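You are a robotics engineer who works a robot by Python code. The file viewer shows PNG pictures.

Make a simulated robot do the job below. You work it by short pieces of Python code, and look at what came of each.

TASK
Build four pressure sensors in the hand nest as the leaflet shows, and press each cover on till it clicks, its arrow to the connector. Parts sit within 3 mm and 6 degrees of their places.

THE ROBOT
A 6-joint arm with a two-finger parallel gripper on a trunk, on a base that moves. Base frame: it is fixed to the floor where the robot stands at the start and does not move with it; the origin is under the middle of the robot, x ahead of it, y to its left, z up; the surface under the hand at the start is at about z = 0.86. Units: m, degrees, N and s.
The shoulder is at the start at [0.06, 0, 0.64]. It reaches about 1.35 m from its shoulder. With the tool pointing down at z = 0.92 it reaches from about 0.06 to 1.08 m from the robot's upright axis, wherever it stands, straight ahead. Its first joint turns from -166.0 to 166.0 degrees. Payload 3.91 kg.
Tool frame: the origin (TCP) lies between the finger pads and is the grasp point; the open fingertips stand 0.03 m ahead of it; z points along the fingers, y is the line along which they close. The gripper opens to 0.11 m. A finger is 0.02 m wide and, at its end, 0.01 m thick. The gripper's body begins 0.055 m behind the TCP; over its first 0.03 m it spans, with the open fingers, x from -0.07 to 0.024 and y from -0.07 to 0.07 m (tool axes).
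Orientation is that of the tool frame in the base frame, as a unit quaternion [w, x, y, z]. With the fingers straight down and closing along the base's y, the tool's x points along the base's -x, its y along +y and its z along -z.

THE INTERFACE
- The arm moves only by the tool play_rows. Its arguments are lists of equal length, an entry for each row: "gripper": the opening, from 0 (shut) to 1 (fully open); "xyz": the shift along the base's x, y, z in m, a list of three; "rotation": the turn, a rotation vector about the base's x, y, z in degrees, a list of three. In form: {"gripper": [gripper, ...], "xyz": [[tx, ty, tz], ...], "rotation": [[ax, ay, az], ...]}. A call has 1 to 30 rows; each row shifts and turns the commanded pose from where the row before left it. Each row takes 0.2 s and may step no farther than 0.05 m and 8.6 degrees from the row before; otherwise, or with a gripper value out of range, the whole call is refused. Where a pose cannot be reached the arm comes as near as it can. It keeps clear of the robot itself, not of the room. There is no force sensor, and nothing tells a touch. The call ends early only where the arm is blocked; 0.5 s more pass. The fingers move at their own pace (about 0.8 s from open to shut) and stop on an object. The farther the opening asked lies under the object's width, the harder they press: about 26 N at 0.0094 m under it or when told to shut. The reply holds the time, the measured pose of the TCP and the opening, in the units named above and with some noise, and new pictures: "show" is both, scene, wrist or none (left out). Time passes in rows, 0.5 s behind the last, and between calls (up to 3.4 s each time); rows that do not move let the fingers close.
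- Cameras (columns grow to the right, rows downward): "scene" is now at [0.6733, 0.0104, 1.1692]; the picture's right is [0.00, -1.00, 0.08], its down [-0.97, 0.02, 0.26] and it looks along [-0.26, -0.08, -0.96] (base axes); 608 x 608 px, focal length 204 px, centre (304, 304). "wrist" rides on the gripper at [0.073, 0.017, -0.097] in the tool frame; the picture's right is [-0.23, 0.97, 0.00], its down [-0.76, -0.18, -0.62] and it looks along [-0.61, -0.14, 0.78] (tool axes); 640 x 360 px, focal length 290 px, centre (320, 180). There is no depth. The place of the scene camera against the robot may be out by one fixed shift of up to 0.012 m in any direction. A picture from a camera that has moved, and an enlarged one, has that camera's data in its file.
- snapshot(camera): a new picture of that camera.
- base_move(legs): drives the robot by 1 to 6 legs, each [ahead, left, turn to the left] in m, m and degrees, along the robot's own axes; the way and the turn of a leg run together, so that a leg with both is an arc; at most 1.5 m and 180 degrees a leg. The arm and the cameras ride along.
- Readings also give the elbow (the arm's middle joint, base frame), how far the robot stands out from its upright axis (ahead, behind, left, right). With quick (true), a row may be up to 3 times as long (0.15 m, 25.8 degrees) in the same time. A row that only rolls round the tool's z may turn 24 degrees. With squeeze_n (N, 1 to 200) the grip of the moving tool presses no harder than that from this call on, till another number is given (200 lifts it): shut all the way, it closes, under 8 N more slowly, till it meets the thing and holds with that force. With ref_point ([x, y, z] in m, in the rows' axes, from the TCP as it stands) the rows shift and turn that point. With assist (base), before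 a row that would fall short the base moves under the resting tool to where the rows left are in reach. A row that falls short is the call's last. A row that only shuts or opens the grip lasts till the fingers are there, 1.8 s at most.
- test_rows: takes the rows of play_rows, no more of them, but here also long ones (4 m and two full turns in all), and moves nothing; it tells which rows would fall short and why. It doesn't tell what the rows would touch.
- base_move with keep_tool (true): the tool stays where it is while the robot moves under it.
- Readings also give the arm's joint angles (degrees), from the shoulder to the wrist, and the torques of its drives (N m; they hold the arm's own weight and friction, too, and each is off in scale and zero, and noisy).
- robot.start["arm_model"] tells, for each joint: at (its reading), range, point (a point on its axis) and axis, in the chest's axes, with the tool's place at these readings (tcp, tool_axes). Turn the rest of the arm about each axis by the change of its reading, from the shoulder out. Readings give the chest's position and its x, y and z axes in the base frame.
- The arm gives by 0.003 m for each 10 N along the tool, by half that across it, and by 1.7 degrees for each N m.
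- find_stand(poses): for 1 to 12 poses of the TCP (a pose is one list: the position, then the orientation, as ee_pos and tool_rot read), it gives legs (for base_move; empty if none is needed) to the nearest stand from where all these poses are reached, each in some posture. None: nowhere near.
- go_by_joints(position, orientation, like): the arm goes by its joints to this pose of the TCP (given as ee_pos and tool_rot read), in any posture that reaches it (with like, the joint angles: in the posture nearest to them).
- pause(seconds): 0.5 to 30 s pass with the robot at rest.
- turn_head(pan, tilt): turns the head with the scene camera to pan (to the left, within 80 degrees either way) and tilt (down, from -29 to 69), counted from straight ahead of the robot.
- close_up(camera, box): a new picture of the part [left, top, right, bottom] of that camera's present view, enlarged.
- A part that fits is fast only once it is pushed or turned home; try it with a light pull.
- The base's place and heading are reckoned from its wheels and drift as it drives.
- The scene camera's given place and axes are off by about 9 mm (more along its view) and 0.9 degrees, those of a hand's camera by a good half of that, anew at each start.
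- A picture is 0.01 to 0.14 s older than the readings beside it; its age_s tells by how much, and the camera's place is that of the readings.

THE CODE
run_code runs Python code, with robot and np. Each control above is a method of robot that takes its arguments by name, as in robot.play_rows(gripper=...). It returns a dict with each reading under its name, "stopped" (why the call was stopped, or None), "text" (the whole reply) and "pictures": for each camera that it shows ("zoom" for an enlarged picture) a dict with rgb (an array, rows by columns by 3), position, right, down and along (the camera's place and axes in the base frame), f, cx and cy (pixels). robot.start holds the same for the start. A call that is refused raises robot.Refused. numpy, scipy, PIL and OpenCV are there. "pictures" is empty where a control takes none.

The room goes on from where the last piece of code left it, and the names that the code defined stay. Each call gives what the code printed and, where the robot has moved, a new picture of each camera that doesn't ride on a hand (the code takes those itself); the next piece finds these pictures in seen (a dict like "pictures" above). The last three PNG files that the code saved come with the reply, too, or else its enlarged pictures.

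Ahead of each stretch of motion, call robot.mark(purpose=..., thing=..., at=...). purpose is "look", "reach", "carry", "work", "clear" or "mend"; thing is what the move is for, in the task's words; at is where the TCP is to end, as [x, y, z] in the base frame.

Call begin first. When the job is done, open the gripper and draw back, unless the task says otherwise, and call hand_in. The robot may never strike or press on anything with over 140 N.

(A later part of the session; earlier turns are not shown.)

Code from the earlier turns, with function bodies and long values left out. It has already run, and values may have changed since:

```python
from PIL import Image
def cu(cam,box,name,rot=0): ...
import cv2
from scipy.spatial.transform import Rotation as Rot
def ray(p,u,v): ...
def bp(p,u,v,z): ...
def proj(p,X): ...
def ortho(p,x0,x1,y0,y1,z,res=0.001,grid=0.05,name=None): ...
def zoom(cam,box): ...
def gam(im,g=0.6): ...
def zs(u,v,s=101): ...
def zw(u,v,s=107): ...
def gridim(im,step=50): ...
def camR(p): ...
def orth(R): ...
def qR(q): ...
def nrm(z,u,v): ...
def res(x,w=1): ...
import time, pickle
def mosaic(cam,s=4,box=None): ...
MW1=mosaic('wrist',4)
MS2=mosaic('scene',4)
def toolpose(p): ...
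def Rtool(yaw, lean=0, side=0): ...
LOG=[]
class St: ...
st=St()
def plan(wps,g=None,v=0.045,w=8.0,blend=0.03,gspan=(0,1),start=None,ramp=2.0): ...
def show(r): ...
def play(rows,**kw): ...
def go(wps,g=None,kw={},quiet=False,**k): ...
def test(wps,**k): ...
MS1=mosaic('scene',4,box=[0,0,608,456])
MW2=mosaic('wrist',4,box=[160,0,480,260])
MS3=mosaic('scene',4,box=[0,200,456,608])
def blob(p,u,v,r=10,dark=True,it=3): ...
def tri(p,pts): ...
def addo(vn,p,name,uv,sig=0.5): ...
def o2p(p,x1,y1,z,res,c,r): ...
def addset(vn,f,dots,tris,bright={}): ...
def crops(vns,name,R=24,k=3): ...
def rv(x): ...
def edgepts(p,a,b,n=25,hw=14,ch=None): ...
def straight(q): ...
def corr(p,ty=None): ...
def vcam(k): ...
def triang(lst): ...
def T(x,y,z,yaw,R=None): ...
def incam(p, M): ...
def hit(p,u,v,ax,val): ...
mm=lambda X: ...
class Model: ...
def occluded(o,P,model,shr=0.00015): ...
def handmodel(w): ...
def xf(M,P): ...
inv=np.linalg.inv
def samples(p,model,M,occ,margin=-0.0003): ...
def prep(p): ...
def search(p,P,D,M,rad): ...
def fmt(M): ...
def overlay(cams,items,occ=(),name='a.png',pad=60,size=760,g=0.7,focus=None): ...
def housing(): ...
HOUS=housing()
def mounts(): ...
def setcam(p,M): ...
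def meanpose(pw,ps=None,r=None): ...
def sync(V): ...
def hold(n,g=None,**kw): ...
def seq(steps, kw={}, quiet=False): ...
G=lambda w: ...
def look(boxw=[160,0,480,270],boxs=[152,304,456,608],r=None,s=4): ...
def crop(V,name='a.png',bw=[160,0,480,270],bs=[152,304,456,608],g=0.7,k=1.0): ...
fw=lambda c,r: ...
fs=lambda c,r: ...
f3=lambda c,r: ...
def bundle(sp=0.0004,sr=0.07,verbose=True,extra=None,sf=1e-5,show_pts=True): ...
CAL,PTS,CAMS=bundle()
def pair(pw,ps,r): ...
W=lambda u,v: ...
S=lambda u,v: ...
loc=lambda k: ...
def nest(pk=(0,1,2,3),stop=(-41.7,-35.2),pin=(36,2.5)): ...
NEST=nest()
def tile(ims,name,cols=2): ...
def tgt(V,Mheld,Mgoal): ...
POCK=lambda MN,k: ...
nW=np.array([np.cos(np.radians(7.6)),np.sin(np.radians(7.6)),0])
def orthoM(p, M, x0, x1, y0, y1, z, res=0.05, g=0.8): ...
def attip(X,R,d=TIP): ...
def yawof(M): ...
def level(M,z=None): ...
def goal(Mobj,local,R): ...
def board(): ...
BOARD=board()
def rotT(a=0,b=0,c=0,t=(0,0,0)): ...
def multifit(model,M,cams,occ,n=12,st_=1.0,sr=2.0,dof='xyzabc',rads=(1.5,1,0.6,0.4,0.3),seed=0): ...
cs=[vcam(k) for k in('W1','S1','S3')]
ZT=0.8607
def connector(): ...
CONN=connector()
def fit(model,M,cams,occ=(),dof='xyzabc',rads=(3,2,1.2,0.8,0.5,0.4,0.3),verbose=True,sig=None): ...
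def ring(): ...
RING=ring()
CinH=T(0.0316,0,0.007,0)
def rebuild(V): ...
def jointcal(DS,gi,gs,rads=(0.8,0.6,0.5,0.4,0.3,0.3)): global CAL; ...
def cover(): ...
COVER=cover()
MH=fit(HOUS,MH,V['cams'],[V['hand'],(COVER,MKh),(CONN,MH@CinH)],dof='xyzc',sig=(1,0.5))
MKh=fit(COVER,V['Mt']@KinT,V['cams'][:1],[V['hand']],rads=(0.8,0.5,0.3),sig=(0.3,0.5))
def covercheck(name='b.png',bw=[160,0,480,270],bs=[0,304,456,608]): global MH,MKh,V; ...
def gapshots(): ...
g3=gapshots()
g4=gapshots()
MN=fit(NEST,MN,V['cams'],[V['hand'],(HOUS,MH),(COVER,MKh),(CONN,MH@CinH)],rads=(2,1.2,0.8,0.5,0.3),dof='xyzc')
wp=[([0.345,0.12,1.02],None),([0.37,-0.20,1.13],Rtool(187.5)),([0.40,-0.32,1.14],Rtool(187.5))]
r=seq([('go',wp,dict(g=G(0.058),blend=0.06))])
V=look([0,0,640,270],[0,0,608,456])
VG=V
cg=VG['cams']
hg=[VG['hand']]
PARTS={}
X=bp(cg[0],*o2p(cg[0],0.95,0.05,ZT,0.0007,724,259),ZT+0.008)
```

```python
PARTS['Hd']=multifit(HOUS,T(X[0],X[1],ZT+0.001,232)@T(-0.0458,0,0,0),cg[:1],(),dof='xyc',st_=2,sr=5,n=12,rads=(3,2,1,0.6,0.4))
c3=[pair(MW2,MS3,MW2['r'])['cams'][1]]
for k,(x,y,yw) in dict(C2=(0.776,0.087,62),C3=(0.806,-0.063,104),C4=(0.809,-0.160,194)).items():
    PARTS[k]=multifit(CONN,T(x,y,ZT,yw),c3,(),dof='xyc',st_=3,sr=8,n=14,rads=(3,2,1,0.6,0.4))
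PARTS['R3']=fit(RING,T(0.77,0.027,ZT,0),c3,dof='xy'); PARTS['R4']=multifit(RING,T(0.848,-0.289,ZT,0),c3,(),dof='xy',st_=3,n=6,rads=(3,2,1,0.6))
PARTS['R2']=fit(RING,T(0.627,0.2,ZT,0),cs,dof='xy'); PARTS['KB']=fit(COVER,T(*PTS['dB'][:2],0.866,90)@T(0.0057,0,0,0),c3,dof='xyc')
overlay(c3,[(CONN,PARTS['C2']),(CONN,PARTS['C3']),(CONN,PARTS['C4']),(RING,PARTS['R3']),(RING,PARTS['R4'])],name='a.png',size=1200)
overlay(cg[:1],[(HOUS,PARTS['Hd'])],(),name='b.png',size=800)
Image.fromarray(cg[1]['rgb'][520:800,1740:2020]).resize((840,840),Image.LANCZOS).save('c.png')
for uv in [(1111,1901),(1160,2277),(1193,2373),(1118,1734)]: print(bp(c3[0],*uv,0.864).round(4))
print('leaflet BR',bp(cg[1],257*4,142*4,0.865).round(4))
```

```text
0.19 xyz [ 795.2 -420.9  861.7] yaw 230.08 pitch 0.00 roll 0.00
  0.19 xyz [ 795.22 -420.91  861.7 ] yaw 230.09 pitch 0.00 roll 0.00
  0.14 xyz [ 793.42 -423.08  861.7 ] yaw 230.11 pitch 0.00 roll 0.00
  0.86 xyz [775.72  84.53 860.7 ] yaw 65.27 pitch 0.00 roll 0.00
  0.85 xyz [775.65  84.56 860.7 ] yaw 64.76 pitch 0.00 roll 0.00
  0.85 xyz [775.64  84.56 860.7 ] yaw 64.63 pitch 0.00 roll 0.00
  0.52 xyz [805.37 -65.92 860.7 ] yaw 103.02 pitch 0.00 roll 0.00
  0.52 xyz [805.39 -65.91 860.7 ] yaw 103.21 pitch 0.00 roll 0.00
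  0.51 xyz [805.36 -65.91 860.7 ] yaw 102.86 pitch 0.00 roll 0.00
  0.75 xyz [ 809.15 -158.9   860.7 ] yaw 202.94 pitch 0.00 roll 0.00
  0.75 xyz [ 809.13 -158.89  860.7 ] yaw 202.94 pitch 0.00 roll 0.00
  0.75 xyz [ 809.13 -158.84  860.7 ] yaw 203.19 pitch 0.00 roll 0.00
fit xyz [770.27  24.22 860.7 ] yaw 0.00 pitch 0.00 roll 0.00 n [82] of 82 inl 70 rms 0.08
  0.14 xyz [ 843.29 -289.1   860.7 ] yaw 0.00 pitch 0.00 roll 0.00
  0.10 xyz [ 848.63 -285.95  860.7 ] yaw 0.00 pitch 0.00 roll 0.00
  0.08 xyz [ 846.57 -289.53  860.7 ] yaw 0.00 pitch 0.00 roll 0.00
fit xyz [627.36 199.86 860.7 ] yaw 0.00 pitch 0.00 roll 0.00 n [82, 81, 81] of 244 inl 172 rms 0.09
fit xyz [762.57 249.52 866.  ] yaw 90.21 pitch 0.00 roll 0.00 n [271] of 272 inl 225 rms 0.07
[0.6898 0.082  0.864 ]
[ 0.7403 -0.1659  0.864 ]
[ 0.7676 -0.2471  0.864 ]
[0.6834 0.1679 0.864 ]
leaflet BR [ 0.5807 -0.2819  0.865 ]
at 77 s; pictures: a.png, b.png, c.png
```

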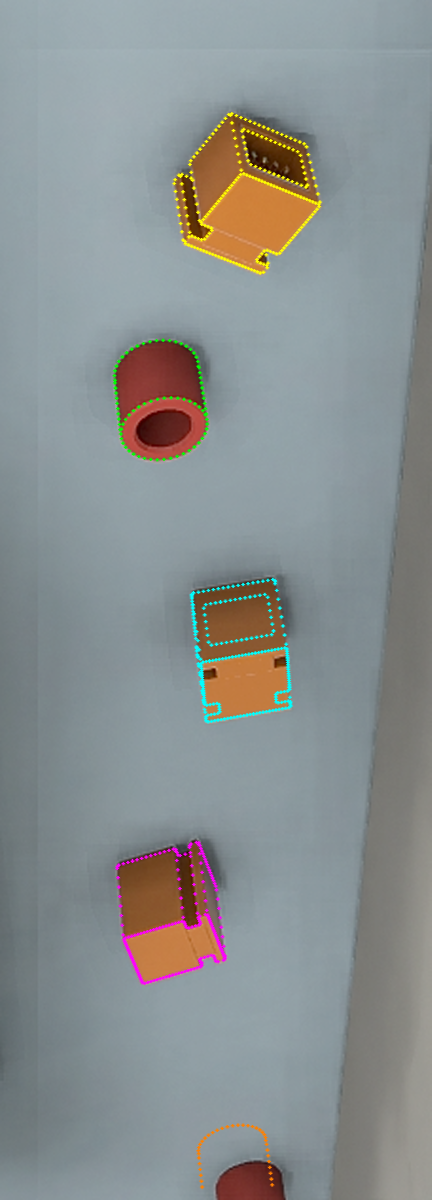

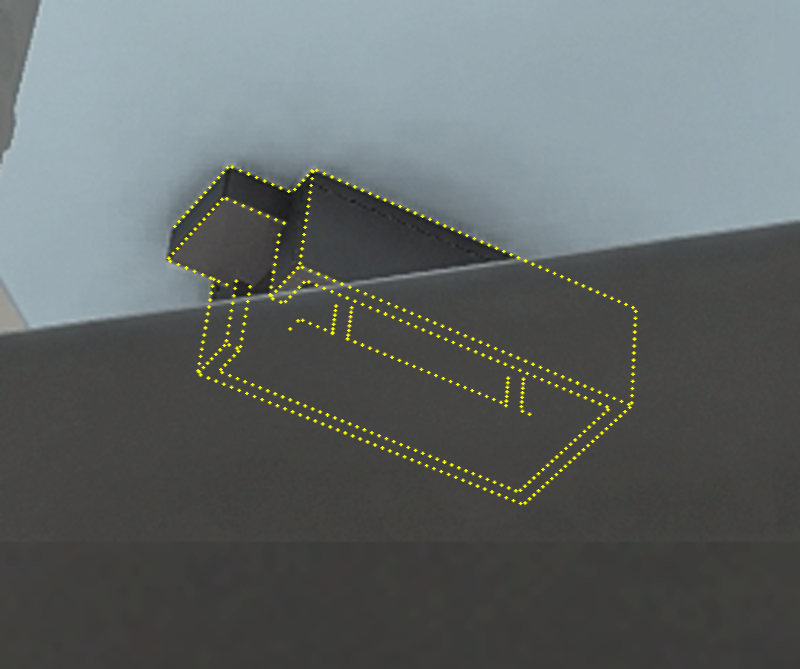

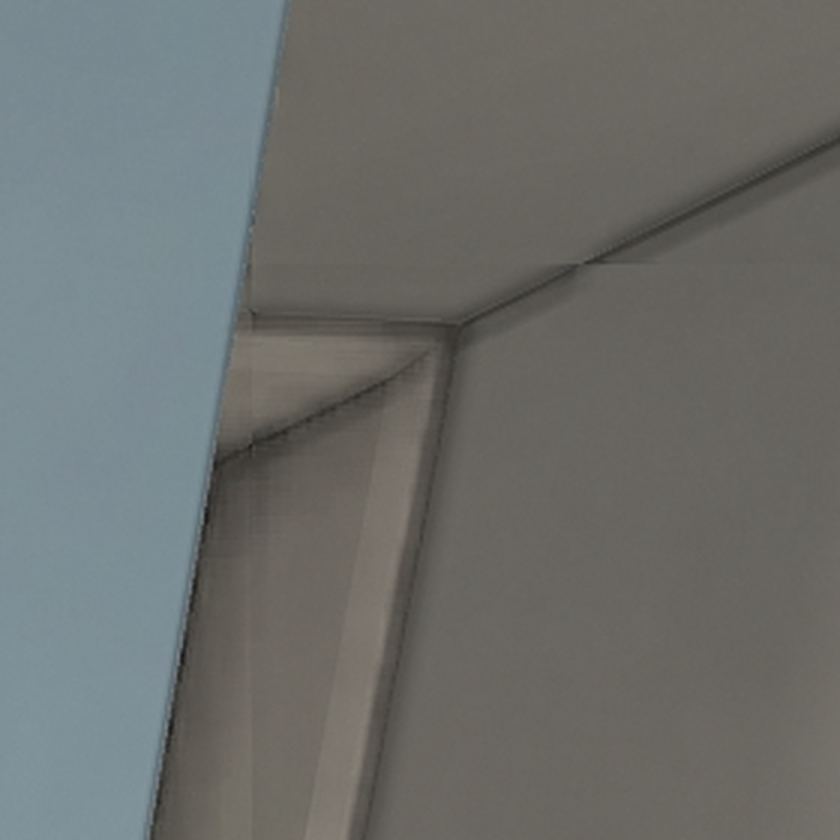

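```python
PARTS['C3']=multifit(CONN,T(0.8023,-0.0527,ZT,283),c3,(),dof='xyc',st_=1,sr=3,n=5,rads=(2,1,0.6,0.4))
X=bp(c3[0],1328,2414,ZT+0.001); PARTS['R4']=T(X[0]+0.002,X[1]-0.0098,ZT,0); print(X)
tW=np.array([-nW[1],nW[0],0]); nt=lambda X:np.round([np.dot(X,nW),np.dot(X,tW),X[2]],4)
Image.fromarray(MW1['rgb'][900:1150,0:250]).resize((750,750),Image.LANCZOS).save('a.png')
Image.fromarray(MS2['rgb'][1000:1250,2182:]).resize((750,750),Image.LANCZOS).save('b.png')
s=cg[1]
for uv in [(1740+460/3,520+325/3),(1740+838/3,520+140/3),(607*4,91.5*4)]:
    d=ray(s,*uv); print('dn/dt',(d@nW)/(d@tW),nt(s['position']),nt(bp(s,*uv,0.1)))
for uv in [(1740+222/3,520+461/3),(1740+385/3,520+384/3)]: print('skirt corner',[nt(bp(s,*uv,z)) for z in (0,0.1)])
for uv in [(394*4,505*4),(409*4,420*4)]: print('floor line',nt(bp(s,*uv,0)))
for k,M in PARTS.items(): print(k,nt(M[:3,3]),round(yawof(M)-7.6,1))
```

```text
0.69 xyz [802.33 -52.74 860.7 ] yaw 282.95 pitch 0.00 roll 0.00
  0.69 xyz [802.35 -52.74 860.7 ] yaw 282.85 pitch 0.00 roll 0.00
  0.69 xyz [802.33 -52.75 860.7 ] yaw 282.93 pitch 0.00 roll 0.00
[ 0.85004554 -0.2980542   0.8617    ]
dn/dt -0.4783621322397924 [ 0.4225 -0.3856  1.1345] [ 0.8495 -1.2782  0.1   ]
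dn/dt -0.4779423100546134 [ 0.4225 -0.3856  1.1345] [ 0.9179 -1.4222  0.1   ]
dn/dt -0.4776338567720542 [ 0.4225 -0.3856  1.1345] [ 1.1355 -1.8783  0.1   ]
skirt corner [array([ 0.8357, -1.2657,  0.    ]), array([ 0.7993, -1.1881,  0.1   ])]
skirt corner [array([ 0.8675, -1.3348,  0.    ]), array([ 0.8282, -1.2512,  0.1   ])]
floor line [-1.6227 -1.2462  0.    ]
floor line [-0.762  -1.2529  0.    ]
Ha [ 0.382  -0.3543  0.8617] 112.1
Hb [ 0.5671 -0.4791  0.8617] 188.8
G2 [ 0.3402 -0.2647  0.8607] 189.8
B1 [ 0.4543 -0.4412  0.8607] 178.0
B2 [ 0.6493 -0.4085  0.8607] 176.1
K1 [ 0.4413 -0.2278  0.866 ] 173.2
K2 [ 0.3939 -0.5204  0.866 ] 187.8
Hd [ 0.7326 -0.5224  0.8617] 222.5
C2 [ 0.7801 -0.0188  0.8607] 57.7
C3 [ 0.7883 -0.1584  0.8607] 275.3
C4 [ 0.781  -0.2645  0.8607] 195.3
R3 [ 0.7667 -0.0779  0.8607] -7.6
R4 [ 0.8038 -0.4178  0.8607] -7.6
R2 [0.6483 0.1151 0.8607] -7.6
KB [0.7889 0.1465 0.866 ] 82.6
at 77 s; pictures: a.png, b.png
```

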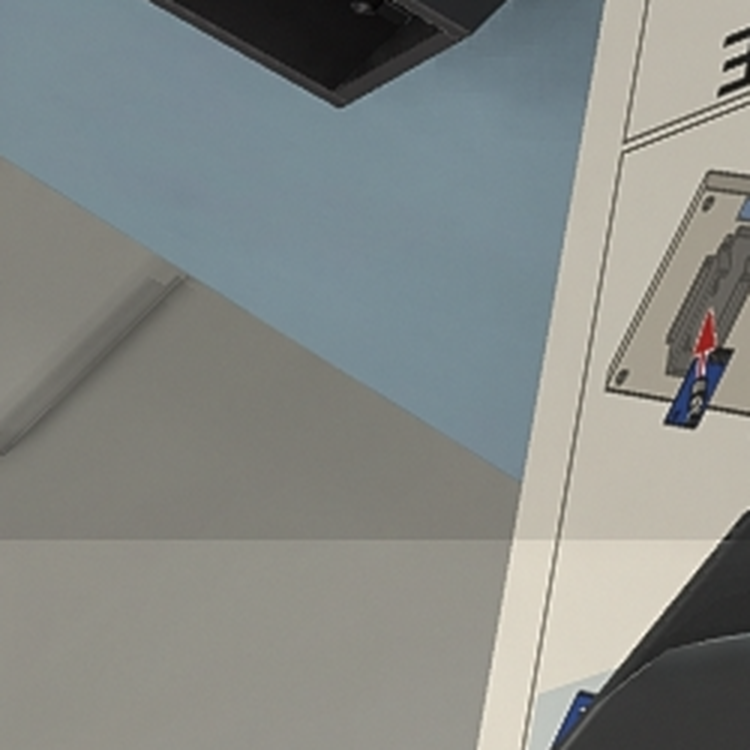

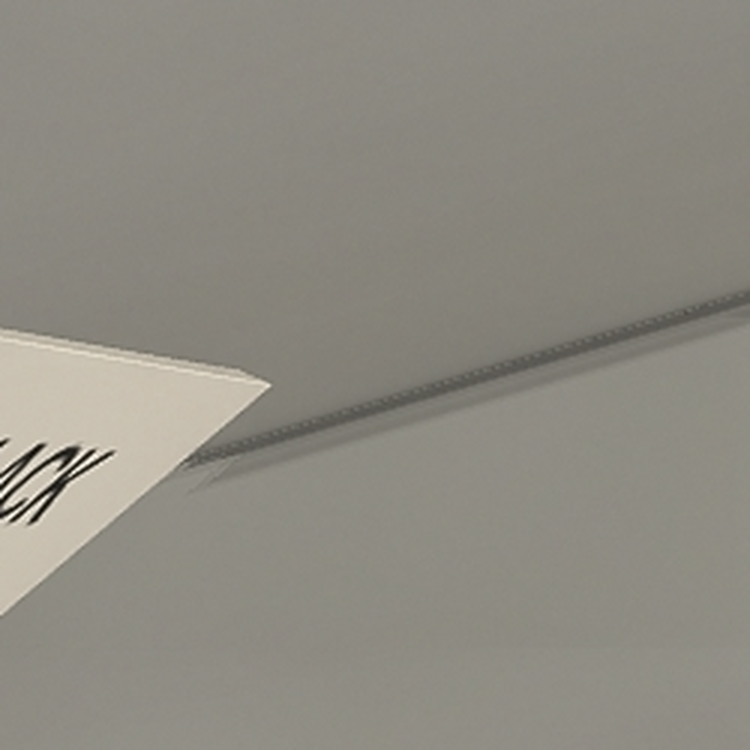

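```python
def w_(n,t,z=0): return nW*n+tW*t+np.array([0,0,z])
AM=robot.start['arm_model']
L1,L2,LW=0.5946,0.549,0.205
def armpts(S,p,R):
    # S: shoulder position; returns elbow, forearm start, wrist centre, wrist pitch angle, roll angles
    Wc=p-R[:,2]*LW; d=Wc-S; h=np.hypot(d[0],d[1]); e=np.r_[d[:2]/h,0]; D=np.linalg.norm(d)
    if D>L1+L2-0.012: return None
    a=np.arctan2(d[2],h)+np.arccos((L1**2+D*D-L2**2)/(2*L1*D)); E=S+L1*(e*np.cos(a)+np.array([0,0,np.sin(a)]))
    b=np.arctan2((Wc-E)[2],(Wc-E)@e)-np.radians(4.8); f=e*np.cos(b)+np.array([0,0,np.sin(b)]); F=Wc-f*0.547
    y=np.array([-e[1],e[0],0]); q6=np.arccos(np.clip(f@R[:,2],-1,1)); ax=np.cross(f,R[:,2]); ax/=np.linalg.norm(ax)
    q5=np.arctan2(np.cross(y,ax)@f,y@ax); q7=np.arctan2(np.cross(ax,R[:,1])@R[:,2],ax@R[:,1])
    return E,F,Wc,np.degrees([q5,q6,q7]),D
def boxpts(c,ax,h,n=3):
    g=np.stack(np.meshgrid(*[np.linspace(-1,1,k) for k in n]),-1).reshape(-1,3); return c+(g*h)@np.array(ax)
def handpts(w,tilt=14.8):
    P=[];r=[];lab=[]
    def add(x,rad,l): x=np.atleast_2d(x); P.extend(x); r.extend([rad]*len(x)); lab.extend([l]*len(x))
    I=np.eye(3); add(boxpts(np.array([0,0,-0.078]),I,[0.020,0.055,0.019],(3,7,3)),0.004,'body')
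    for sg in(1,-1):
        add(boxpts(np.array([0,sg*(w/2+0.005),0.016]),I,[0.010,0.005,0.012],(2,2,3)),0.0,'tip'); add(boxpts(np.array([0,sg*(w/2+0.009),-0.025]),I,[0.012,0.009,0.03],(2,2,4)),0.0,'finger')
    add([[0,0,z] for z in np.linspace(-0.125,-0.19,5)],0.042,'link')
    add(boxpts(np.array([0.078,0.018,-0.106]),I,[0.0,0.012,0.0],(1,3,1)),0.024,'cam'); add([[0.05,0.01,-0.11]],0.02,'cam')
    a=np.array([np.sin(np.radians(tilt)),0,np.cos(np.radians(tilt))]); b=np.array([-a[2],0,a[0]])
    add(boxpts(np.array([-0.084,-0.003,-0.128])+a*0.05,[a,b,[0,1,0]],[0.052,0.035,0.035],(6,4,4)),0.001,'head')
    return np.array(P),np.array(r),np.array(lab)
# leaflet frame: origin bottom front left, u back, v to the right
lu=np.array([np.cos(np.radians(11.6)),np.sin(np.radians(11.6)),0]); lv=np.array([lu[1],-lu[0],0]); LO=np.array([0.4955,0.128,0.862]); ez=np.array([0,0,1.])
ls=np.array([0.644,0.158,1.127])-LO; ls-=lv*(ls@lv); LL=np.linalg.norm(ls); ls/=LL; ln=np.cross(lv,ls); LWd=0.42
def sdbox(q,lo,hi):
    d=np.maximum(lo-q,q-hi); return np.linalg.norm(np.maximum(d,0),axis=-1)+np.minimum(d.max(-1),0)
def obst(X):
    q=X-LO; out={}
    out['board']=sdbox(np.stack([q@ls,q@lv,q@ln],-1),np.array([0,0,-0.003]),np.array([LL,LWd,0.003]))
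    u,v,z=q@lu,q@lv,q@ez; A=np.array([0.185,0.]); B=np.array([ls@lu,ls[2]])*LL*0.97; d=(B-A)/np.linalg.norm(B-A)
    e1=(u-A[0])*d[1]-(z-A[1])*d[0]; e2=-u*ls[2]+z*(ls@lu); e=np.maximum(np.maximum(e1,e2),z-B[1])
    dv=np.minimum(abs(v-0.084),abs(v-0.336))-0.002; out['rib']=np.where(e>0,np.hypot(e,np.maximum(dv,0)),dv)
    out['wall']=0.848-X@nW
    out['table']=sdbox(np.stack([X@nW,X@tW,X[...,2]],-1),np.array([0.23,-0.6,0.78]),np.array([0.83,0.6,ZT]))
    out['foot']=sdbox(np.stack([u,v,z],-1),np.array([0,0,-0.002]),np.array([0.195,LWd,0.003]))
    return out
HP={}
def clear(S,p,R,w=0.03,detail=False,tilt=14.8):
    a=armpts(S,p,R)
    if a is None: return (-1,'reach') if detail else -1
    E,F,Wc,q,D=a; key=(round(w,3),tilt)
    if key not in HP: HP[key]=handpts(w,tilt)
    P,r,lab=HP[key]; k=np.linspace(0,1,45)[:,None]
    X=np.r_[p+P@R.T,F+(Wc-F)*k,[Wc],S+(E-S)*k[::3]]; rr=np.r_[r,[0.042]*45,0.046,[0.055]*15]; lb=np.r_[lab,['fore']*45,['wrist'],['upper']*15]
    best={}
    for nm,d in obst(X).items():
        d=d-rr
        if nm in('table','foot'): d=np.where(lb=='tip',d+0.02,d)
        i=np.argmin(d); best[nm]=(round(float(d[i]),4),str(lb[i]))
    m=min(v[0] for v in best.values())
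    if q[1]>112 or q[1]<12 or abs(q[2])>168 or abs(q[0])>160: m=min(m,-0.001)
    return (m,best,q.round(0),round(D,3)) if detail else m
Sh=np.array(st.r['chest position'])+[-0.001,0,0]
print(armpts(Sh,V['Mt'][:3,3],V['Mt'][:3,:3]),st.r['joint angles'],st.r['elbow'])
print(clear(Sh,np.array([0.7431,0.3522,0.8958]),Rtool(277.6,side=4.2),detail=True))
print(clear(Sh,np.array([0.590,0.2543,0.893]),Rtool(164.4),detail=True))
print((np.array([[0.6898,0.082,.864],[0.7403,-0.1659,.864],[0.7676,-0.2471,.864],[0.6834,0.1679,.864],[0.5807,-0.2819,.865]])-LO)@np.array([lu,lv,ez]).T,LL)
```

```text
(array([0.02746245, 0.05833288, 1.20502976]), array([0.0221204 , 0.06378874, 1.25032993]), array([ 0.3993831 , -0.32151075,  1.34212404]), array([  0.27787515,  99.52647113, -52.97331899]), np.float64(1.0015738907323433)) [45.8, 13.0, 0.0, 67.1, 0.2, 99.6, -53.2] [0.0248, 0.0627, 1.2082]
(0.0103, {'board': (0.13, 'fore'), 'rib': (0.1695, 'cam'), 'wall': (0.0103, 'body'), 'table': (0.0253, 'tip'), 'foot': (0.1476, 'cam')}, array([ -0.,  75., -86.]), np.float64(0.961))
(0.0243, {'board': (0.0512, 'body'), 'rib': (0.1062, 'head'), 'wall': (0.1072, 'head'), 'table': (0.0243, 'tip'), 'foot': (0.0554, 'head')}, array([ 0., 73., 21.]), np.float64(0.831))
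[[ 0.18108189  0.0841299   0.002     ]
 [ 0.18070322  0.33712104  0.002     ]
 [ 0.1911181   0.42215198  0.002     ]
 [ 0.1920852  -0.00130251  0.002     ]
 [ 0.00103797  0.41865973  0.003     ]] 0.30524912194322273
at 77 s; pictures: none, as the robot has not moved
```

```python
def tipfor(kind,M,R,alongx=False):
    z=R[:,2]; up=-z; al=np.degrees(np.arccos(up[2])); h=np.r_[up[:2],0]; h=h/np.linalg.norm(h) if al>0.5 else h*0
    xh=np.r_[R[:2,0],0]; xh/=np.linalg.norm(xh); sl=float(up@xh); sa=abs(sl); ca=np.sqrt(1-sa*sa); dirn=xh*np.sign(sl)
    if kind=='ring': z0=max(5.7,2.6+10*sa); y0=max((11.5+(12.4-z0)*sa)/ca-15.1,(z0-5.5)*ca/max(sa,0.05) if sa>0.31 else 0); return xf(M,np.array([0,0,z0/1e3]))-dirn*min(y0,6)/1e3
    if kind=='board': z0=max(6.6,6.3+10*sa); return xf(M,np.array([0,0,z0/1e3]))-dirn*min(4,(z0-6.6)*ca/max(sa,0.05))/1e3
    if kind=='cover': return xf(M,np.array([-5.7,0,3.9+10*sa])/1e3)
    if kind=='hous': return xf(M,np.array([0,0,9.5+10*sa])/1e3)
    z0=max(4,2.6+10*sa)
    if alongx: return xf(M,np.array([6.8,0,z0])/1e3)-dirn*max(0,(11.5+(14-z0)*sa)/ca-15.1)/1e3
    fw_=dirn@M[:3,0]
    return xf(M,np.array([13.5-4.5*sa/0.707 if fw_>0 else 13.5+3*sa/0.707,0,z0])/1e3)
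def search_grasp(name,kind,S,yaws,leans,sides,w,top=3,pen=0.00015):
    M=PARTS[name]; out=[]
    for yw in yaws:
        for le in leans:
            for sd in sides:
                R=Rtool(yw,le,sd); ax=kind=='conn' and abs(np.cos(np.radians(yw-yawof(M))))<0.7
                p=attip(tipfor(kind,M,R,ax),R); c=clear(S,p,R,w)
                out.append((min(c,0.02)-pen*abs(le)-0.0004*abs(sd),c,yw,le,sd,p,R))
    out.sort(key=lambda o:-o[0])
    for o in out[:top]: print(name,'yaw %.0f (rel %.0f) lean %d side %d'%(o[2],(o[2]-yawof(M))%360,o[3],o[4]),clear(S,o[5],o[6],w,True))
    return out[0]
cy=lambda k,m=(-8,0,8):[yawof(PARTS[k])+a+b for a in(0,90,180,270) for b in m]
SR=w_(0.08,-0.84,0.64); t0=time.time()
for k in('C3','C4'): search_grasp(k,'conn',SR,cy(k),range(-50,51,5),(-5,0,5),0.034)
search_grasp('R4','ring',SR,range(0,360,15),range(-45,46,5),(-4,0,4),0.032)
search_grasp('Hd','hous',SR,[yawof(PARTS['Hd'])+a for a in(0,180)],range(-20,21,5),(0,),0.05,top=2)
search_grasp('B2','board',SR,[yawof(PARTS['B2'])+a for a in(90,270)],range(-30,31,5),(0,),0.024,top=2)
print(time.time()-t0)
```

```text
C3 yaw 275 (rel 352) lean -45 side 5 (0.0077, {'board': (0.0079, 'fore'), 'rib': (0.0145, 'body'), 'wall': (0.0077, 'body'), 'table': (0.0143, 'finger'), 'foot': (0.0222, 'cam')}, array([ 43.,  48., -75.]), np.float64(0.942))
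C3 yaw 275 (rel 352) lean -50 side 5 (0.0074, {'board': (0.0209, 'fore'), 'rib': (0.0137, 'body'), 'wall': (0.0074, 'body'), 'table': (0.0098, 'cam'), 'foot': (0.0115, 'cam')}, array([ 52.,  46., -83.]), np.float64(0.929))
C3 yaw 275 (rel 352) lean -40 side 0 (0.0018, {'board': (0.0024, 'fore'), 'rib': (0.0229, 'body'), 'wall': (0.0018, 'body'), 'table': (0.0189, 'finger'), 'foot': (0.0351, 'finger')}, array([ 37.,  55., -67.]), np.float64(0.966))
C4 yaw 285 (rel 82) lean -25 side 5 (0.0144, {'board': (0.0243, 'fore'), 'rib': (0.0257, 'finger'), 'wall': (0.0144, 'body'), 'table': (0.0195, 'finger'), 'foot': (0.0198, 'finger')}, array([ 23.,  63., -72.]), np.float64(0.944))
C4 yaw 285 (rel 82) lean -30 side 5 (0.0134, {'board': (0.0403, 'fore'), 'rib': (0.0263, 'finger'), 'wall': (0.0134, 'body'), 'table': (0.0184, 'finger'), 'foot': (0.0191, 'finger')}, array([ 29.,  60., -76.]), np.float64(0.934))
C4 yaw 285 (rel 82) lean -35 side 5 (0.0123, {'board': (0.0561, 'fore'), 'rib': (0.0268, 'finger'), 'wall': (0.0123, 'body'), 'table': (0.0171, 'finger'), 'foot': (0.0183, 'finger')}, array([ 35.,  59., -81.]), np.float64(0.924))
R4 yaw 345 (rel 345) lean 25 side 4 (0.0087, {'board': (0.0153, 'wrist'), 'rib': (0.0562, 'head'), 'wall': (0.0111, 'cam'), 'table': (0.0087, 'head'), 'foot': (0.0093, 'head')}, array([ -22.,   59., -112.]), np.float64(0.887))
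R4 yaw 330 (rel 330) lean 20 side 4 (0.0075, {'board': (0.0182, 'fore'), 'rib': (0.0298, 'head'), 'wall': (0.0075, 'cam'), 'table': (0.0169, 'head'), 'foot': (0.0159, 'head')}, array([ -19.,   67., -100.]), np.float64(0.913))
R4 yaw 345 (rel 345) lean 25 side 0 (0.0066, {'board': (0.0095, 'wrist'), 'rib': (0.0507, 'head'), 'wall': (0.0069, 'cam'), 'table': (0.0109, 'head'), 'foot': (0.0066, 'head')}, array([ -24.,   63., -113.]), np.float64(0.898))
Hd yaw 410 (rel 180) lean 5 side 0 (0.0225, {'board': (0.1406, 'body'), 'rib': (0.2052, 'body'), 'wall': (0.0225, 'cam'), 'table': (0.0305, 'tip'), 'foot': (0.1415, 'finger')}, array([  2.,  69., 163.]), np.float64(0.845))
Hd yaw 230 (rel 0) lean -10 side 0 (0.0219, {'board': (0.1435, 'body'), 'rib': (0.1904, 'head'), 'wall': (0.0219, 'head'), 'table': (0.0305, 'tip'), 'foot': (0.1277, 'head')}, array([  3.,  64., -19.]), np.float64(0.828))
B2 yaw 454 (rel 270) lean 0 side 0 (0.0122, {'board': (0.0122, 'cam'), 'rib': (0.0401, 'cam'), 'wall': (0.1384, 'body'), 'table': (0.0266, 'tip'), 'foot': (0.0495, 'finger')}, array([  0.,  74., 131.]), np.float64(0.85))
B2 yaw 454 (rel 270) lean 25 side 0 (0.0146, {'board': (0.0208, 'cam'), 'rib': (0.0995, 'cam'), 'wall': (0.1408, 'body'), 'table': (0.0146, 'head'), 'foot': (0.0589, 'finger')}, array([ 24.,  58., 114.]), np.float64(0.791))
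6.073198556900024
at 77 s; pictures: none, as the robot has not moved
```

```python
from scipy.optimize import minimize
def opt_grasp(name,kind,S,y0,le0,w,mis=10,smax=8,lmax=50,verbose=True,cap=0.025):
    M=PARTS[name]
    def f(x,det=False):
        R=Rtool(y0+x[0],x[1],x[2]); ax=kind=='conn' and abs(np.cos(np.radians(y0-yawof(M))))<0.7
        p=attip(tipfor(kind,M,R,ax),R); d=clear(S,p,R,w,True)
        if det: return d,p,R
        if d[0]==-1: return 1
        v=np.array([b[0]+(0.01 if k in('table','foot') else 0) for k,b in d[1].items()]); c=-np.log(np.exp(-np.minimum(v,0.06)/0.002).sum())*0.002
        return -min(c,cap)+0.00008*abs(x[1])+0.0002*abs(x[2])+(0.0001*abs(x[0]) if mis<30 else 0)+(0.05 if d[0]==-0.001 else 0)
    s=min((minimize(f,[0,l,0],method='Powell',bounds=[(-mis,mis),(-lmax,lmax),(-smax,smax)],options=dict(xtol=0.5,ftol=1e-3)) for l in np.atleast_1d(le0)),key=lambda s:s.fun)
    d,p,R=f(s.x,True)
    if verbose: print(name,nt(S)[:2],'yaw %.1f (d %.1f) lean %.1f side %.1f'%(y0+s.x[0],*s.x),d)
    return y0+s.x[0],s.x[1],s.x[2],p,R
for S in [(0.08,-0.84),(0.0,-0.9),(0.15,-0.89),(0.25,-0.91),(0.35,-0.91),(0.5,-0.91)]:
    opt_grasp('C3','conn',w_(*S,0.64),yawof(PARTS['C3']),[-45,-30],0.03)
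Image.fromarray(mosaic('scene',2)['rgb'][300:,700:]).resize((1032,1832),Image.LANCZOS).crop((0,400,1032,1832)).save('a.png')
Image.fromarray(MS1['rgb'][1400:,1800:]).save('b.png')
```

```text
C3 [ 0.08 -0.84] yaw 273.2 (d -9.8) lean 0.2 side -4.4 (-0.0409, {'board': (-0.0409, 'fore'), 'rib': (-0.0245, 'fore'), 'wall': (-0.0115, 'body'), 'table': (0.0066, 'upper'), 'foot': (0.0448, 'finger')}, array([  3.,  95., -43.]), np.float64(1.088))
C3 [-0.  -0.9] yaw 273.2 (d -9.8) lean 49.7 side 7.8 (-1, 'reach')
C3 [ 0.15 -0.89] yaw 273.6 (d -9.4) lean -46.1 side 5.1 (0.0097, {'board': (0.0167, 'fore'), 'rib': (0.0118, 'body'), 'wall': (0.0097, 'body'), 'table': (0.014, 'finger'), 'foot': (0.0183, 'cam')}, array([ 43.,  41., -71.]), np.float64(0.916))
C3 [ 0.25 -0.91] yaw 282.6 (d -0.3) lean -40.8 side 4.6 (-0.0019, {'board': (0.026, 'fore'), 'rib': (0.0269, 'body'), 'wall': (-0.0019, 'body'), 'table': (0.016, 'finger'), 'foot': (0.0381, 'finger')}, array([ 38.,  46., -70.]), np.float64(0.895))
C3 [ 0.35 -0.91] yaw 273.2 (d -9.7) lean -40.6 side 5.4 (0.0107, {'board': (0.0155, 'fore'), 'rib': (0.0119, 'body'), 'wall': (0.0107, 'body'), 'table': (0.0155, 'finger'), 'foot': (0.0303, 'cam')}, array([ 29.,  34., -52.]), np.float64(0.827))
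C3 [ 0.5  -0.91] yaw 273.4 (d -9.5) lean -35.5 side 5.9 (0.0112, {'board': (0.0154, 'fore'), 'rib': (0.014, 'body'), 'wall': (0.0112, 'body'), 'table': (0.0166, 'finger'), 'foot': (0.0347, 'finger')}, array([ 12.,  33., -29.]), np.float64(0.782))
at 77 s; pictures: a.png, b.png
```

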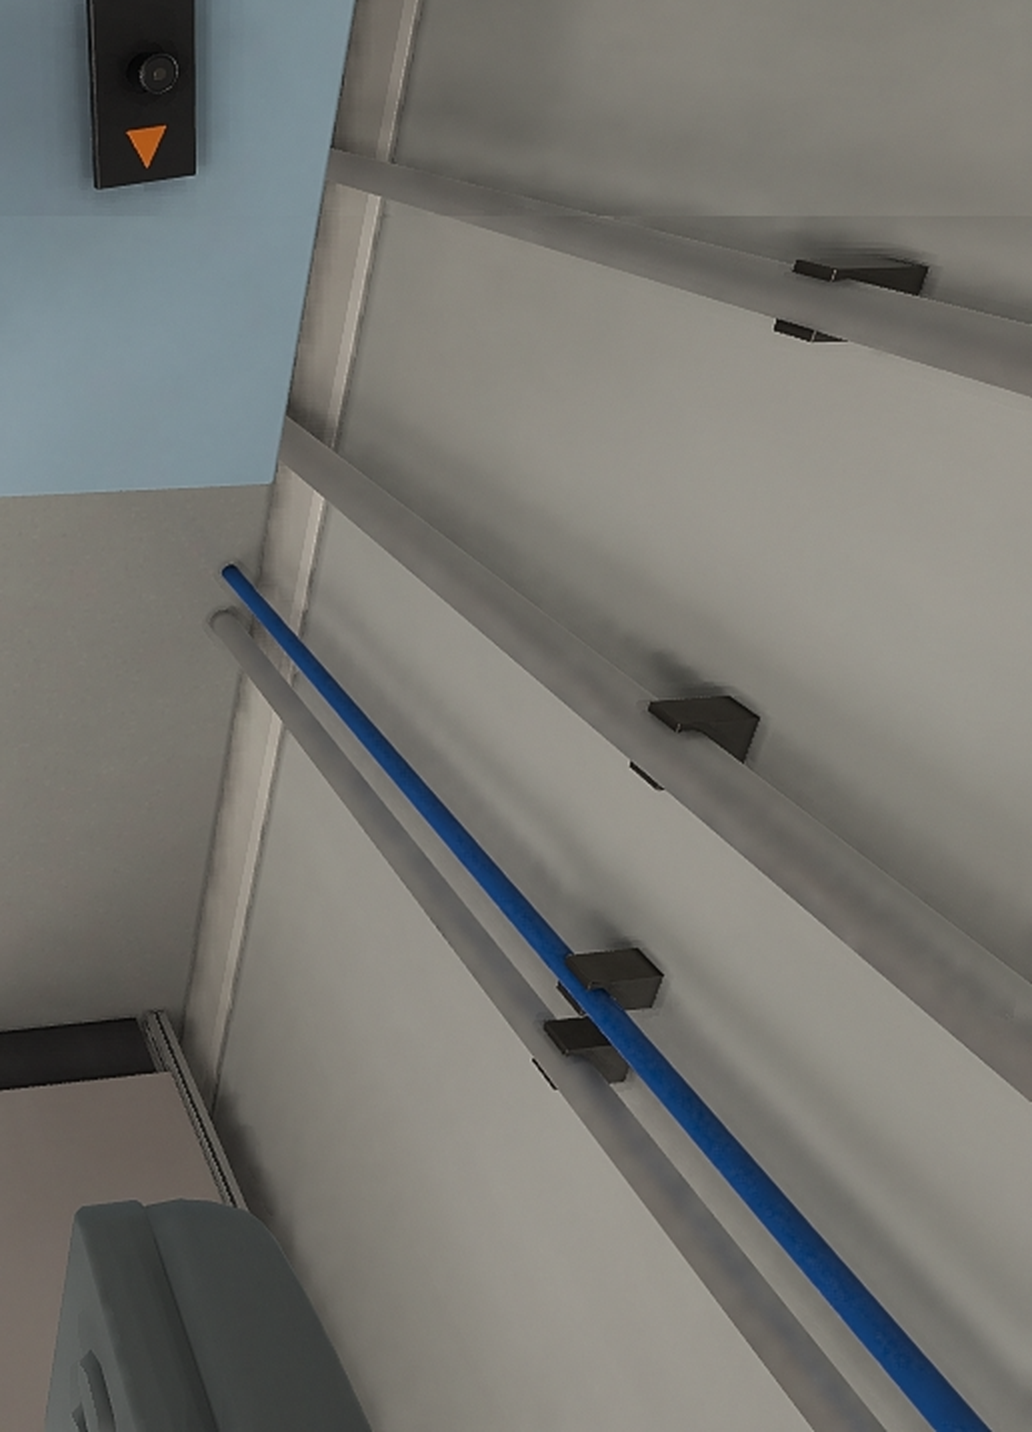

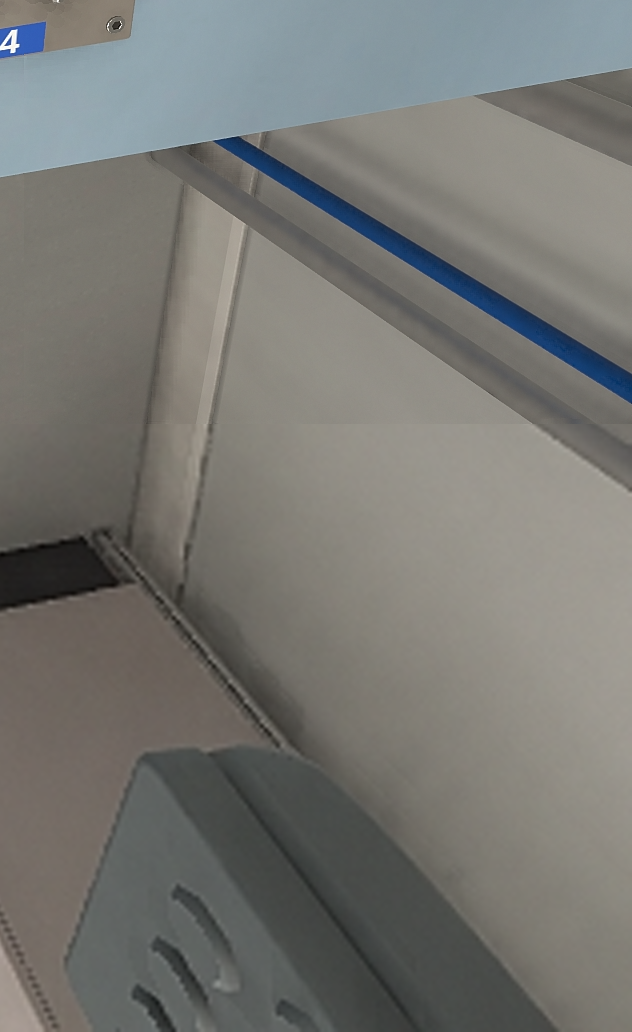

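```python
print('blue pipe',nt(bp(cg[1],407.5*4,392.5*4,0)),'grey',nt(bp(cg[1],(350+222/4)*4,(150+1022/4)*4,0)))
for uv in [(350+660/4,150+1140/4),(350+800/4,150+695/4)]: print('pipe',nt(hit(incam(cg[1],T(0,0,0,7.6)),uv[0]*4,uv[1]*4,1,-1.2)@T(0,0,0,7.6)[:3,:3].T))
def best_grasp(name,kind,S,w,yaws,leans,sides=(-6,-3,0,3,6)):
    return search_grasp(name,kind,S,yaws,leans,sides,w,top=1)
for S in [(-0.075,0.2),(0.0,0.35),(0.1,0.27),(-0.03,0.5),(0.0,0.7),(0.1,0.85)]:
    S=w_(*S,0.64); print(nt(S),'K2 reach',np.linalg.norm(PARTS['K2'][:3,3]+[0,0,0.27]-S).round(3))
    best_grasp('C2','conn',S,0.032,cy('C2',(-20,-10,0,10,20)),range(-50,51,5))
    best_grasp('R3','ring',S,0.032,range(0,360,10),range(-50,51,5),(-4,0,4))
```

```text
blue pipe [-0.5267 -1.208   0.    ] grey [-0.6338 -1.2084  0.    ]
pipe [-0.2206 -1.2     0.6145]
pipe [ 0.2042 -1.2     0.6085]
[-0.075  0.2    0.64 ] K2 reach 0.992
C2 yaw 135 (rel 70) lean -50 side 0 (0.0126, {'board': (0.0176, 'fore'), 'rib': (0.0132, 'body'), 'wall': (0.0201, 'head'), 'table': (0.0126, 'cam'), 'foot': (0.0208, 'cam')}, array([-55.,  43.,  80.]), np.float64(0.848))
R3 yaw 90 (rel 90) lean -50 side 0 (0.0013, {'board': (0.0013, 'fore'), 'rib': (0.027, 'body'), 'wall': (0.0081, 'cam'), 'table': (0.0126, 'cam'), 'foot': (0.0266, 'finger')}, array([-51.,  80., 103.]), np.float64(0.951))
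[-0.    0.35  0.64] K2 reach 1.076
C2 yaw 135 (rel 70) lean -45 side 0 (0.0144, {'board': (0.0194, 'fore'), 'rib': (0.0144, 'body'), 'wall': (0.0159, 'head'), 'table': (0.0174, 'finger'), 'foot': (0.0301, 'cam')}, array([-42.,  35.,  61.]), np.float64(0.827))
R3 yaw 100 (rel 100) lean -45 side 4 (0.0145, {'board': (0.0145, 'fore'), 'rib': (0.0186, 'body'), 'wall': (0.018, 'body'), 'table': (0.015, 'finger'), 'foot': (0.0259, 'finger')}, array([-48.,  65.,  86.]), np.float64(0.907))
[0.1  0.27 0.64] K2 reach 0.978
C2 yaw 135 (rel 70) lean -45 side 0 (0.0144, {'board': (0.0157, 'fore'), 'rib': (0.0144, 'body'), 'wall': (0.0159, 'head'), 'table': (0.0174, 'finger'), 'foot': (0.0301, 'cam')}, array([-47.,  36.,  69.]), np.float64(0.724))
R3 yaw 100 (rel 100) lean -50 side 0 (0.0102, {'board': (0.014, 'fore'), 'rib': (0.0135, 'body'), 'wall': (0.0244, 'body'), 'table': (0.0102, 'upper'), 'foot': (0.023, 'finger')}, array([-56.,  61., 100.]), np.float64(0.781))
[-0.03  0.5   0.64] K2 reach 1.211
C2 yaw 135 (rel 70) lean -45 side 0 (0.0144, {'board': (0.0268, 'fore'), 'rib': (0.0144, 'body'), 'wall': (0.0159, 'head'), 'table': (0.0174, 'finger'), 'foot': (0.0301, 'cam')}, array([-32.,  33.,  45.]), np.float64(0.905))
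R3 yaw 100 (rel 100) lean -40 side 0 (0.0152, {'board': (0.0156, 'fore'), 'rib': (0.0152, 'body'), 'wall': (0.0239, 'body'), 'table': (0.0189, 'finger'), 'foot': (0.0247, 'finger')}, array([-39.,  61.,  73.]), np.float64(0.989))
[-0.    0.7   0.64] K2 reach 1.375
C2 yaw 135 (rel 70) lean -45 side 0 (0.0144, {'board': (0.033, 'wrist'), 'rib': (0.0144, 'body'), 'wall': (0.0159, 'head'), 'table': (0.0174, 'finger'), 'foot': (0.0301, 'cam')}, array([-15.,  34.,  21.]), np.float64(0.986))
R3 yaw 110 (rel 110) lean -50 side 0 (0.003, {'board': (0.046, 'fore'), 'rib': (0.003, 'body'), 'wall': (0.034, 'body'), 'table': (0.0065, 'upper'), 'foot': (0.0203, 'finger')}, array([-42.,  44.,  59.]), np.float64(1.024))
[0.1  0.85 0.64] K2 reach 1.487
C2 yaw 135 (rel 70) lean -45 side 0 (0.0144, {'board': (0.033, 'wrist'), 'rib': (0.0144, 'body'), 'wall': (0.0159, 'head'), 'table': (0.0174, 'finger'), 'foot': (0.0301, 'cam')}, array([-1., 35.,  1.]), np.float64(1.021))
R3 yaw 120 (rel 120) lean -50 side -4 (0.0001, {'board': (0.0249, 'fore'), 'rib': (0.0001, 'body'), 'wall': (0.0474, 'head'), 'table': (0.0008, 'upper'), 'foot': (0.0102, 'cam')}, array([-17.,  33.,  27.]), np.float64(1.044))
at 77 s; pictures: none, as the robot has not moved
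```

```python
robot.mark(purpose='reach',thing='housing',at=[0.4255,-0.3007,0.90])
r=robot.base_move(legs=[[0.147,-0.918,0],[0.156,-0.11,0]],keep_tool=True)
print(r['text']); st.r=r; LOG.append({k:v for k,v in r.items() if k!='pictures'})
```

```text
time_s: 99.7
ee_pos: [0.3944, -0.3168, 1.1392]
tool_rot: [0.002, -0.064, 0.998, -0.002]
width: 0.0581
joint angles: [-69.3, -3.3, 0.0, 86.4, -0.3, 96.8, 61.8]
joint torques: [0.07, -21.15, 0.54, -20.58, -0.19, 0.1, -0.03]
elbow: [0.1991, -0.823, 1.2353]
robot x, y, heading: [0.1378, -0.836, 0.0]
stands out: [0.379, 0.305, 0.575, 0.305]
chest position: [0.1978, -0.8318, 0.6388]
chest axes: [[1.0, 0.0001, -0.0016], [-0.0001, 1.0, -0.0017], [0.0016, 0.0017, 1.0]]
head pan, tilt: [-4.7, 14.8]
at 100 s; pictures: scene
```

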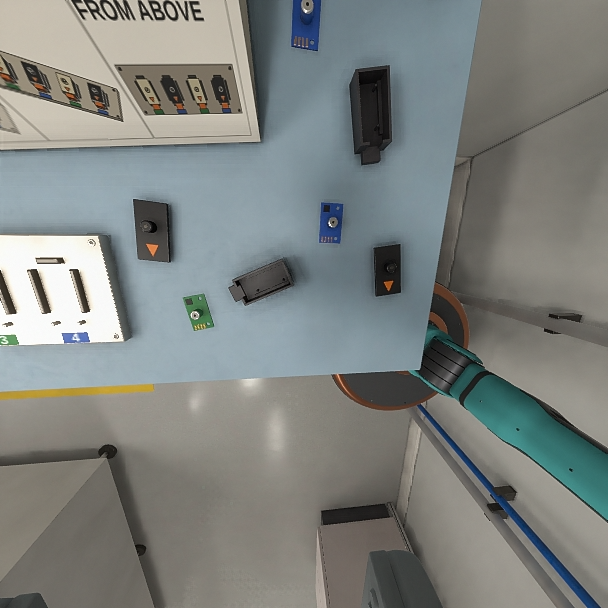

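```python
DRIFT=np.eye(4)
def pair(pw,ps,r):
    Mt=DRIFT@meanpose(pw,ps,r); prep(pw)
    if ps is not None: prep(ps)
    return rebuild(dict(Mt=Mt,hand=(handmodel(r['width']),Mt),w=r['width'],raw=(pw,ps,r)))
def play(rows,**kw):
    n=len(rows['gripper']); r=None; Rd=DRIFT[:3,:3]
    rows=dict(gripper=rows['gripper'],xyz=(np.array(rows['xyz'],float)@Rd).tolist(),rotation=(np.array(rows['rotation'],float)@Rd).tolist())
    for i in range(0,n,30):
        r=robot.play_rows(**{k:v[i:i+30] for k,v in rows.items()},**kw)
        LOG.append({k:v for k,v in r.items() if k!='pictures'})
        if r['stopped']: print('STOPPED',r['stopped'],r['text']); break
    return r
def show(r):
    print('t',r.get('time_s'),'pos',xf(DRIFT,np.array(r['ee_pos'])).round(4),'cmd',st.p.round(4),'w',r['width'],'stop',r['stopped'])
    Rm=DRIFT[:3,:3]@qR(r['tool_rot']); print(' rot err',Rot.from_matrix(Rm@st.R.T).as_rotvec(degrees=True).round(2),'q',r['joint angles'],'tq',r['joint torques'],'out',r['stands out'])
def shoulder(): return xf(DRIFT,np.array(st.r['chest position']))+[-0.001,0,0]
def kabsch(A,B):
    a,b=A.mean(0),B.mean(0); u,s_,vt=np.linalg.svd((B-b).T@(A-a)); R=u@np.diag([1,1,np.linalg.det(u@vt)])@vt; return T(*(b-R@a),0,R=R)
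V=look([0,0,640,270],[0,0,456,456])
lst=[(HOUS,'Ha'),(HOUS,'Hb'),(BOARD,'G2'),(BOARD,'B1'),(BOARD,'B2'),(COVER,'K2')]
A=[];B=[]
for m,k in lst:
    M0=fit(m,PARTS[k],cg,hg,dof='xyzc',rads=(1,0.6,0.4),verbose=False)
    d0=V['Mt'][:3,3]-VG['Mt'][:3,3]+[0,-0.003,0]
    M1=fit(m,T(*d0,0)@M0,V['cams'],[V['hand']],dof='xyzc',rads=(4,3,2,1.2,0.8,0.5,0.4),verbose=False); print(k,round(fit.score,2),mm(M1[:3,3]-M0[:3,3]),round(yawof(M1)-yawof(M0),2))
    A.append(M1[:3,3]);B.append(M0[:3,3])
print(fmt(kabsch(np.array(A),np.array(B))))
```

```text
tool xyz [ 394.23 -316.79 1138.4 ] yaw 187.40 pitch 0.28 roll 0.09 w 0.0581
Ha 0.66 [-5.49  0.47  0.59] 0.17
Hb 0.78 [-5.17  1.12  0.47] 0.18
G2 0.76 [-5.78  0.33  0.57] 0.19
B1 0.63 [-5.26  0.75  0.51] 0.16
B2 0.52 [-5.35  1.37  0.33] 0.2
K2 0.76 [-4.99  0.6   0.56] 0.18
xyz [ 7.11  1.07 -0.81] yaw 359.82 pitch -0.04 roll 0.01
at 100 s; pictures: 531_zoom.png, 532_zoom.png, 533_zoom.png
```

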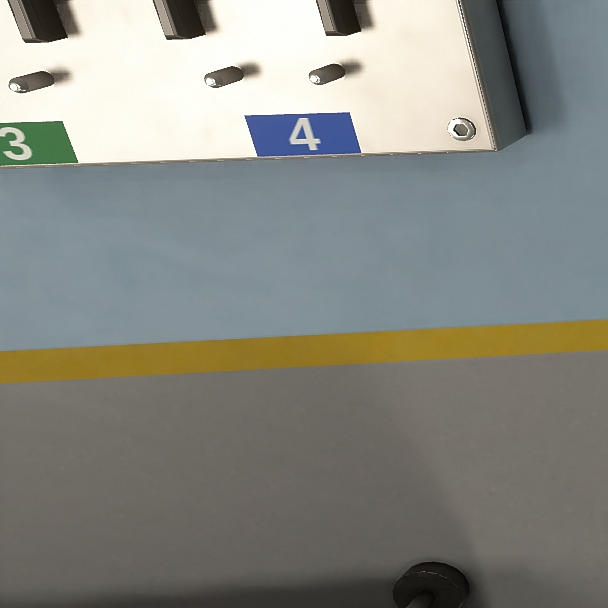

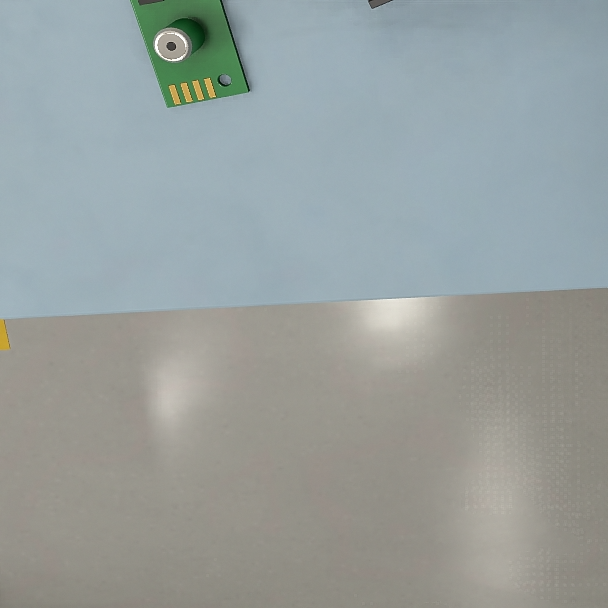

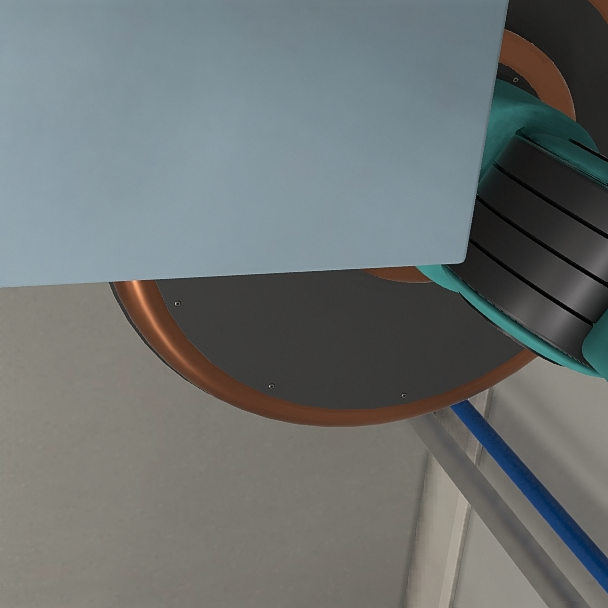

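```python
A=np.array(A);B=np.array(B); Rd=Rot.from_euler('z',-0.18,degrees=True).as_matrix(); DRIFT=T(*(B.mean(0)-Rd@A.mean(0)),0,R=Rd)
V=pair(*V['raw']); sync(V); print(nt(shoulder()))
def chk(wps,w=None,start=None,S=None,**k):
    B=plan(wps,start=start,**k)[4]; S=shoulder() if S is None else S; out=[]
    for i in range(len(B)-1):
        for f in (0,0.5):
            b=B[i]*(1-f)+B[i+1]*f; out.append(clear(S,b[:3],Rot.from_quat(b[3:]).as_matrix(),st.g*0.1103 if w is None else w,True))
    b=B[-1]; out.append(clear(S,b[:3],Rot.from_quat(b[3:]).as_matrix(),st.g*0.1103 if w is None else w,True))
    i=int(np.argmin([o[0] for o in out])); print(' path',len(B)-1,'rows; worst at %.1f'%(i/2),out[i]); return out[i][0]
def seefit(model,key,bw=[160,0,480,270],bs=[0,304,456,608],dof='xyzc',name='b.png',occ=()):
    global V
    V=look(bw,bs); M=fit(model,PARTS[key],V['cams'],[V['hand']]+list(occ),dof=dof,sig=(5,3)); print('moved',mm(M[:3,3]-PARTS[key][:3,3])); PARTS[key]=M
    overlay(V['cams'],[(model,M)],[V['hand']],name=name,pad=80,size=600); return M
def release(wopen,up=0.022,thing=''):
    robot.mark(purpose='clear',thing=thing,at=(st.p+[0,0,up]).tolist())
    return seq([('grip',G(wopen),1),('go',[(st.p+[0,0,up],None)],dict(ramp=1,v=0.018))],quiet=True)
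Rg=Rtool(yawof(PARTS['Ha'])); pg=goal(PARTS['Ha'],[0,0,10.5],Rg)
wp=[(pg+[0,0,0.06],Rg),(pg+[0,0,0.025],None)]; chk(wp)
robot.mark(purpose='reach',thing='housing',at=pg.tolist())
r=seq([('go',wp,dict(g=G(0.052)))]); M=seefit(HOUS,'Ha')
```

```text
[ 0.0889 -0.8508  0.6383]
 path 12 rows; worst at 12.0 (0.0565, {'board': (0.1169, 'tip'), 'rib': (0.1308, 'tip'), 'wall': (0.3908, 'head'), 'table': (0.0565, 'tip'), 'foot': (0.1198, 'finger')}, array([  0.,  75., 127.]), np.float64(0.758))
12 rows
t 103.5 pos [ 0.4253 -0.3042  0.9243] cmd [ 0.4255 -0.3007  0.9252] w 0.0522 stop None
 rot err [-0.2   0.12 -0.07] q [-67.3, -1.3, 0.0, 106.7, 0.0, 74.7, 127.3] tq [-0.01, -24.5, 0.07, -21.12, -0.19, 0.15, -0.06] out [0.37, 0.305, 0.627, 0.305]
tool xyz [ 425.5  -303.63  925.07] yaw 119.72 pitch 0.16 roll 0.11 w 0.0522
fit xyz [ 426.18 -300.53  861.6 ] yaw 119.77 pitch 0.00 roll 0.00 n [432, 392] of 891 inl 694 rms 0.10
moved [ 0.67  0.13 -0.1 ]
at 104 s; pictures: scene, b.png
```

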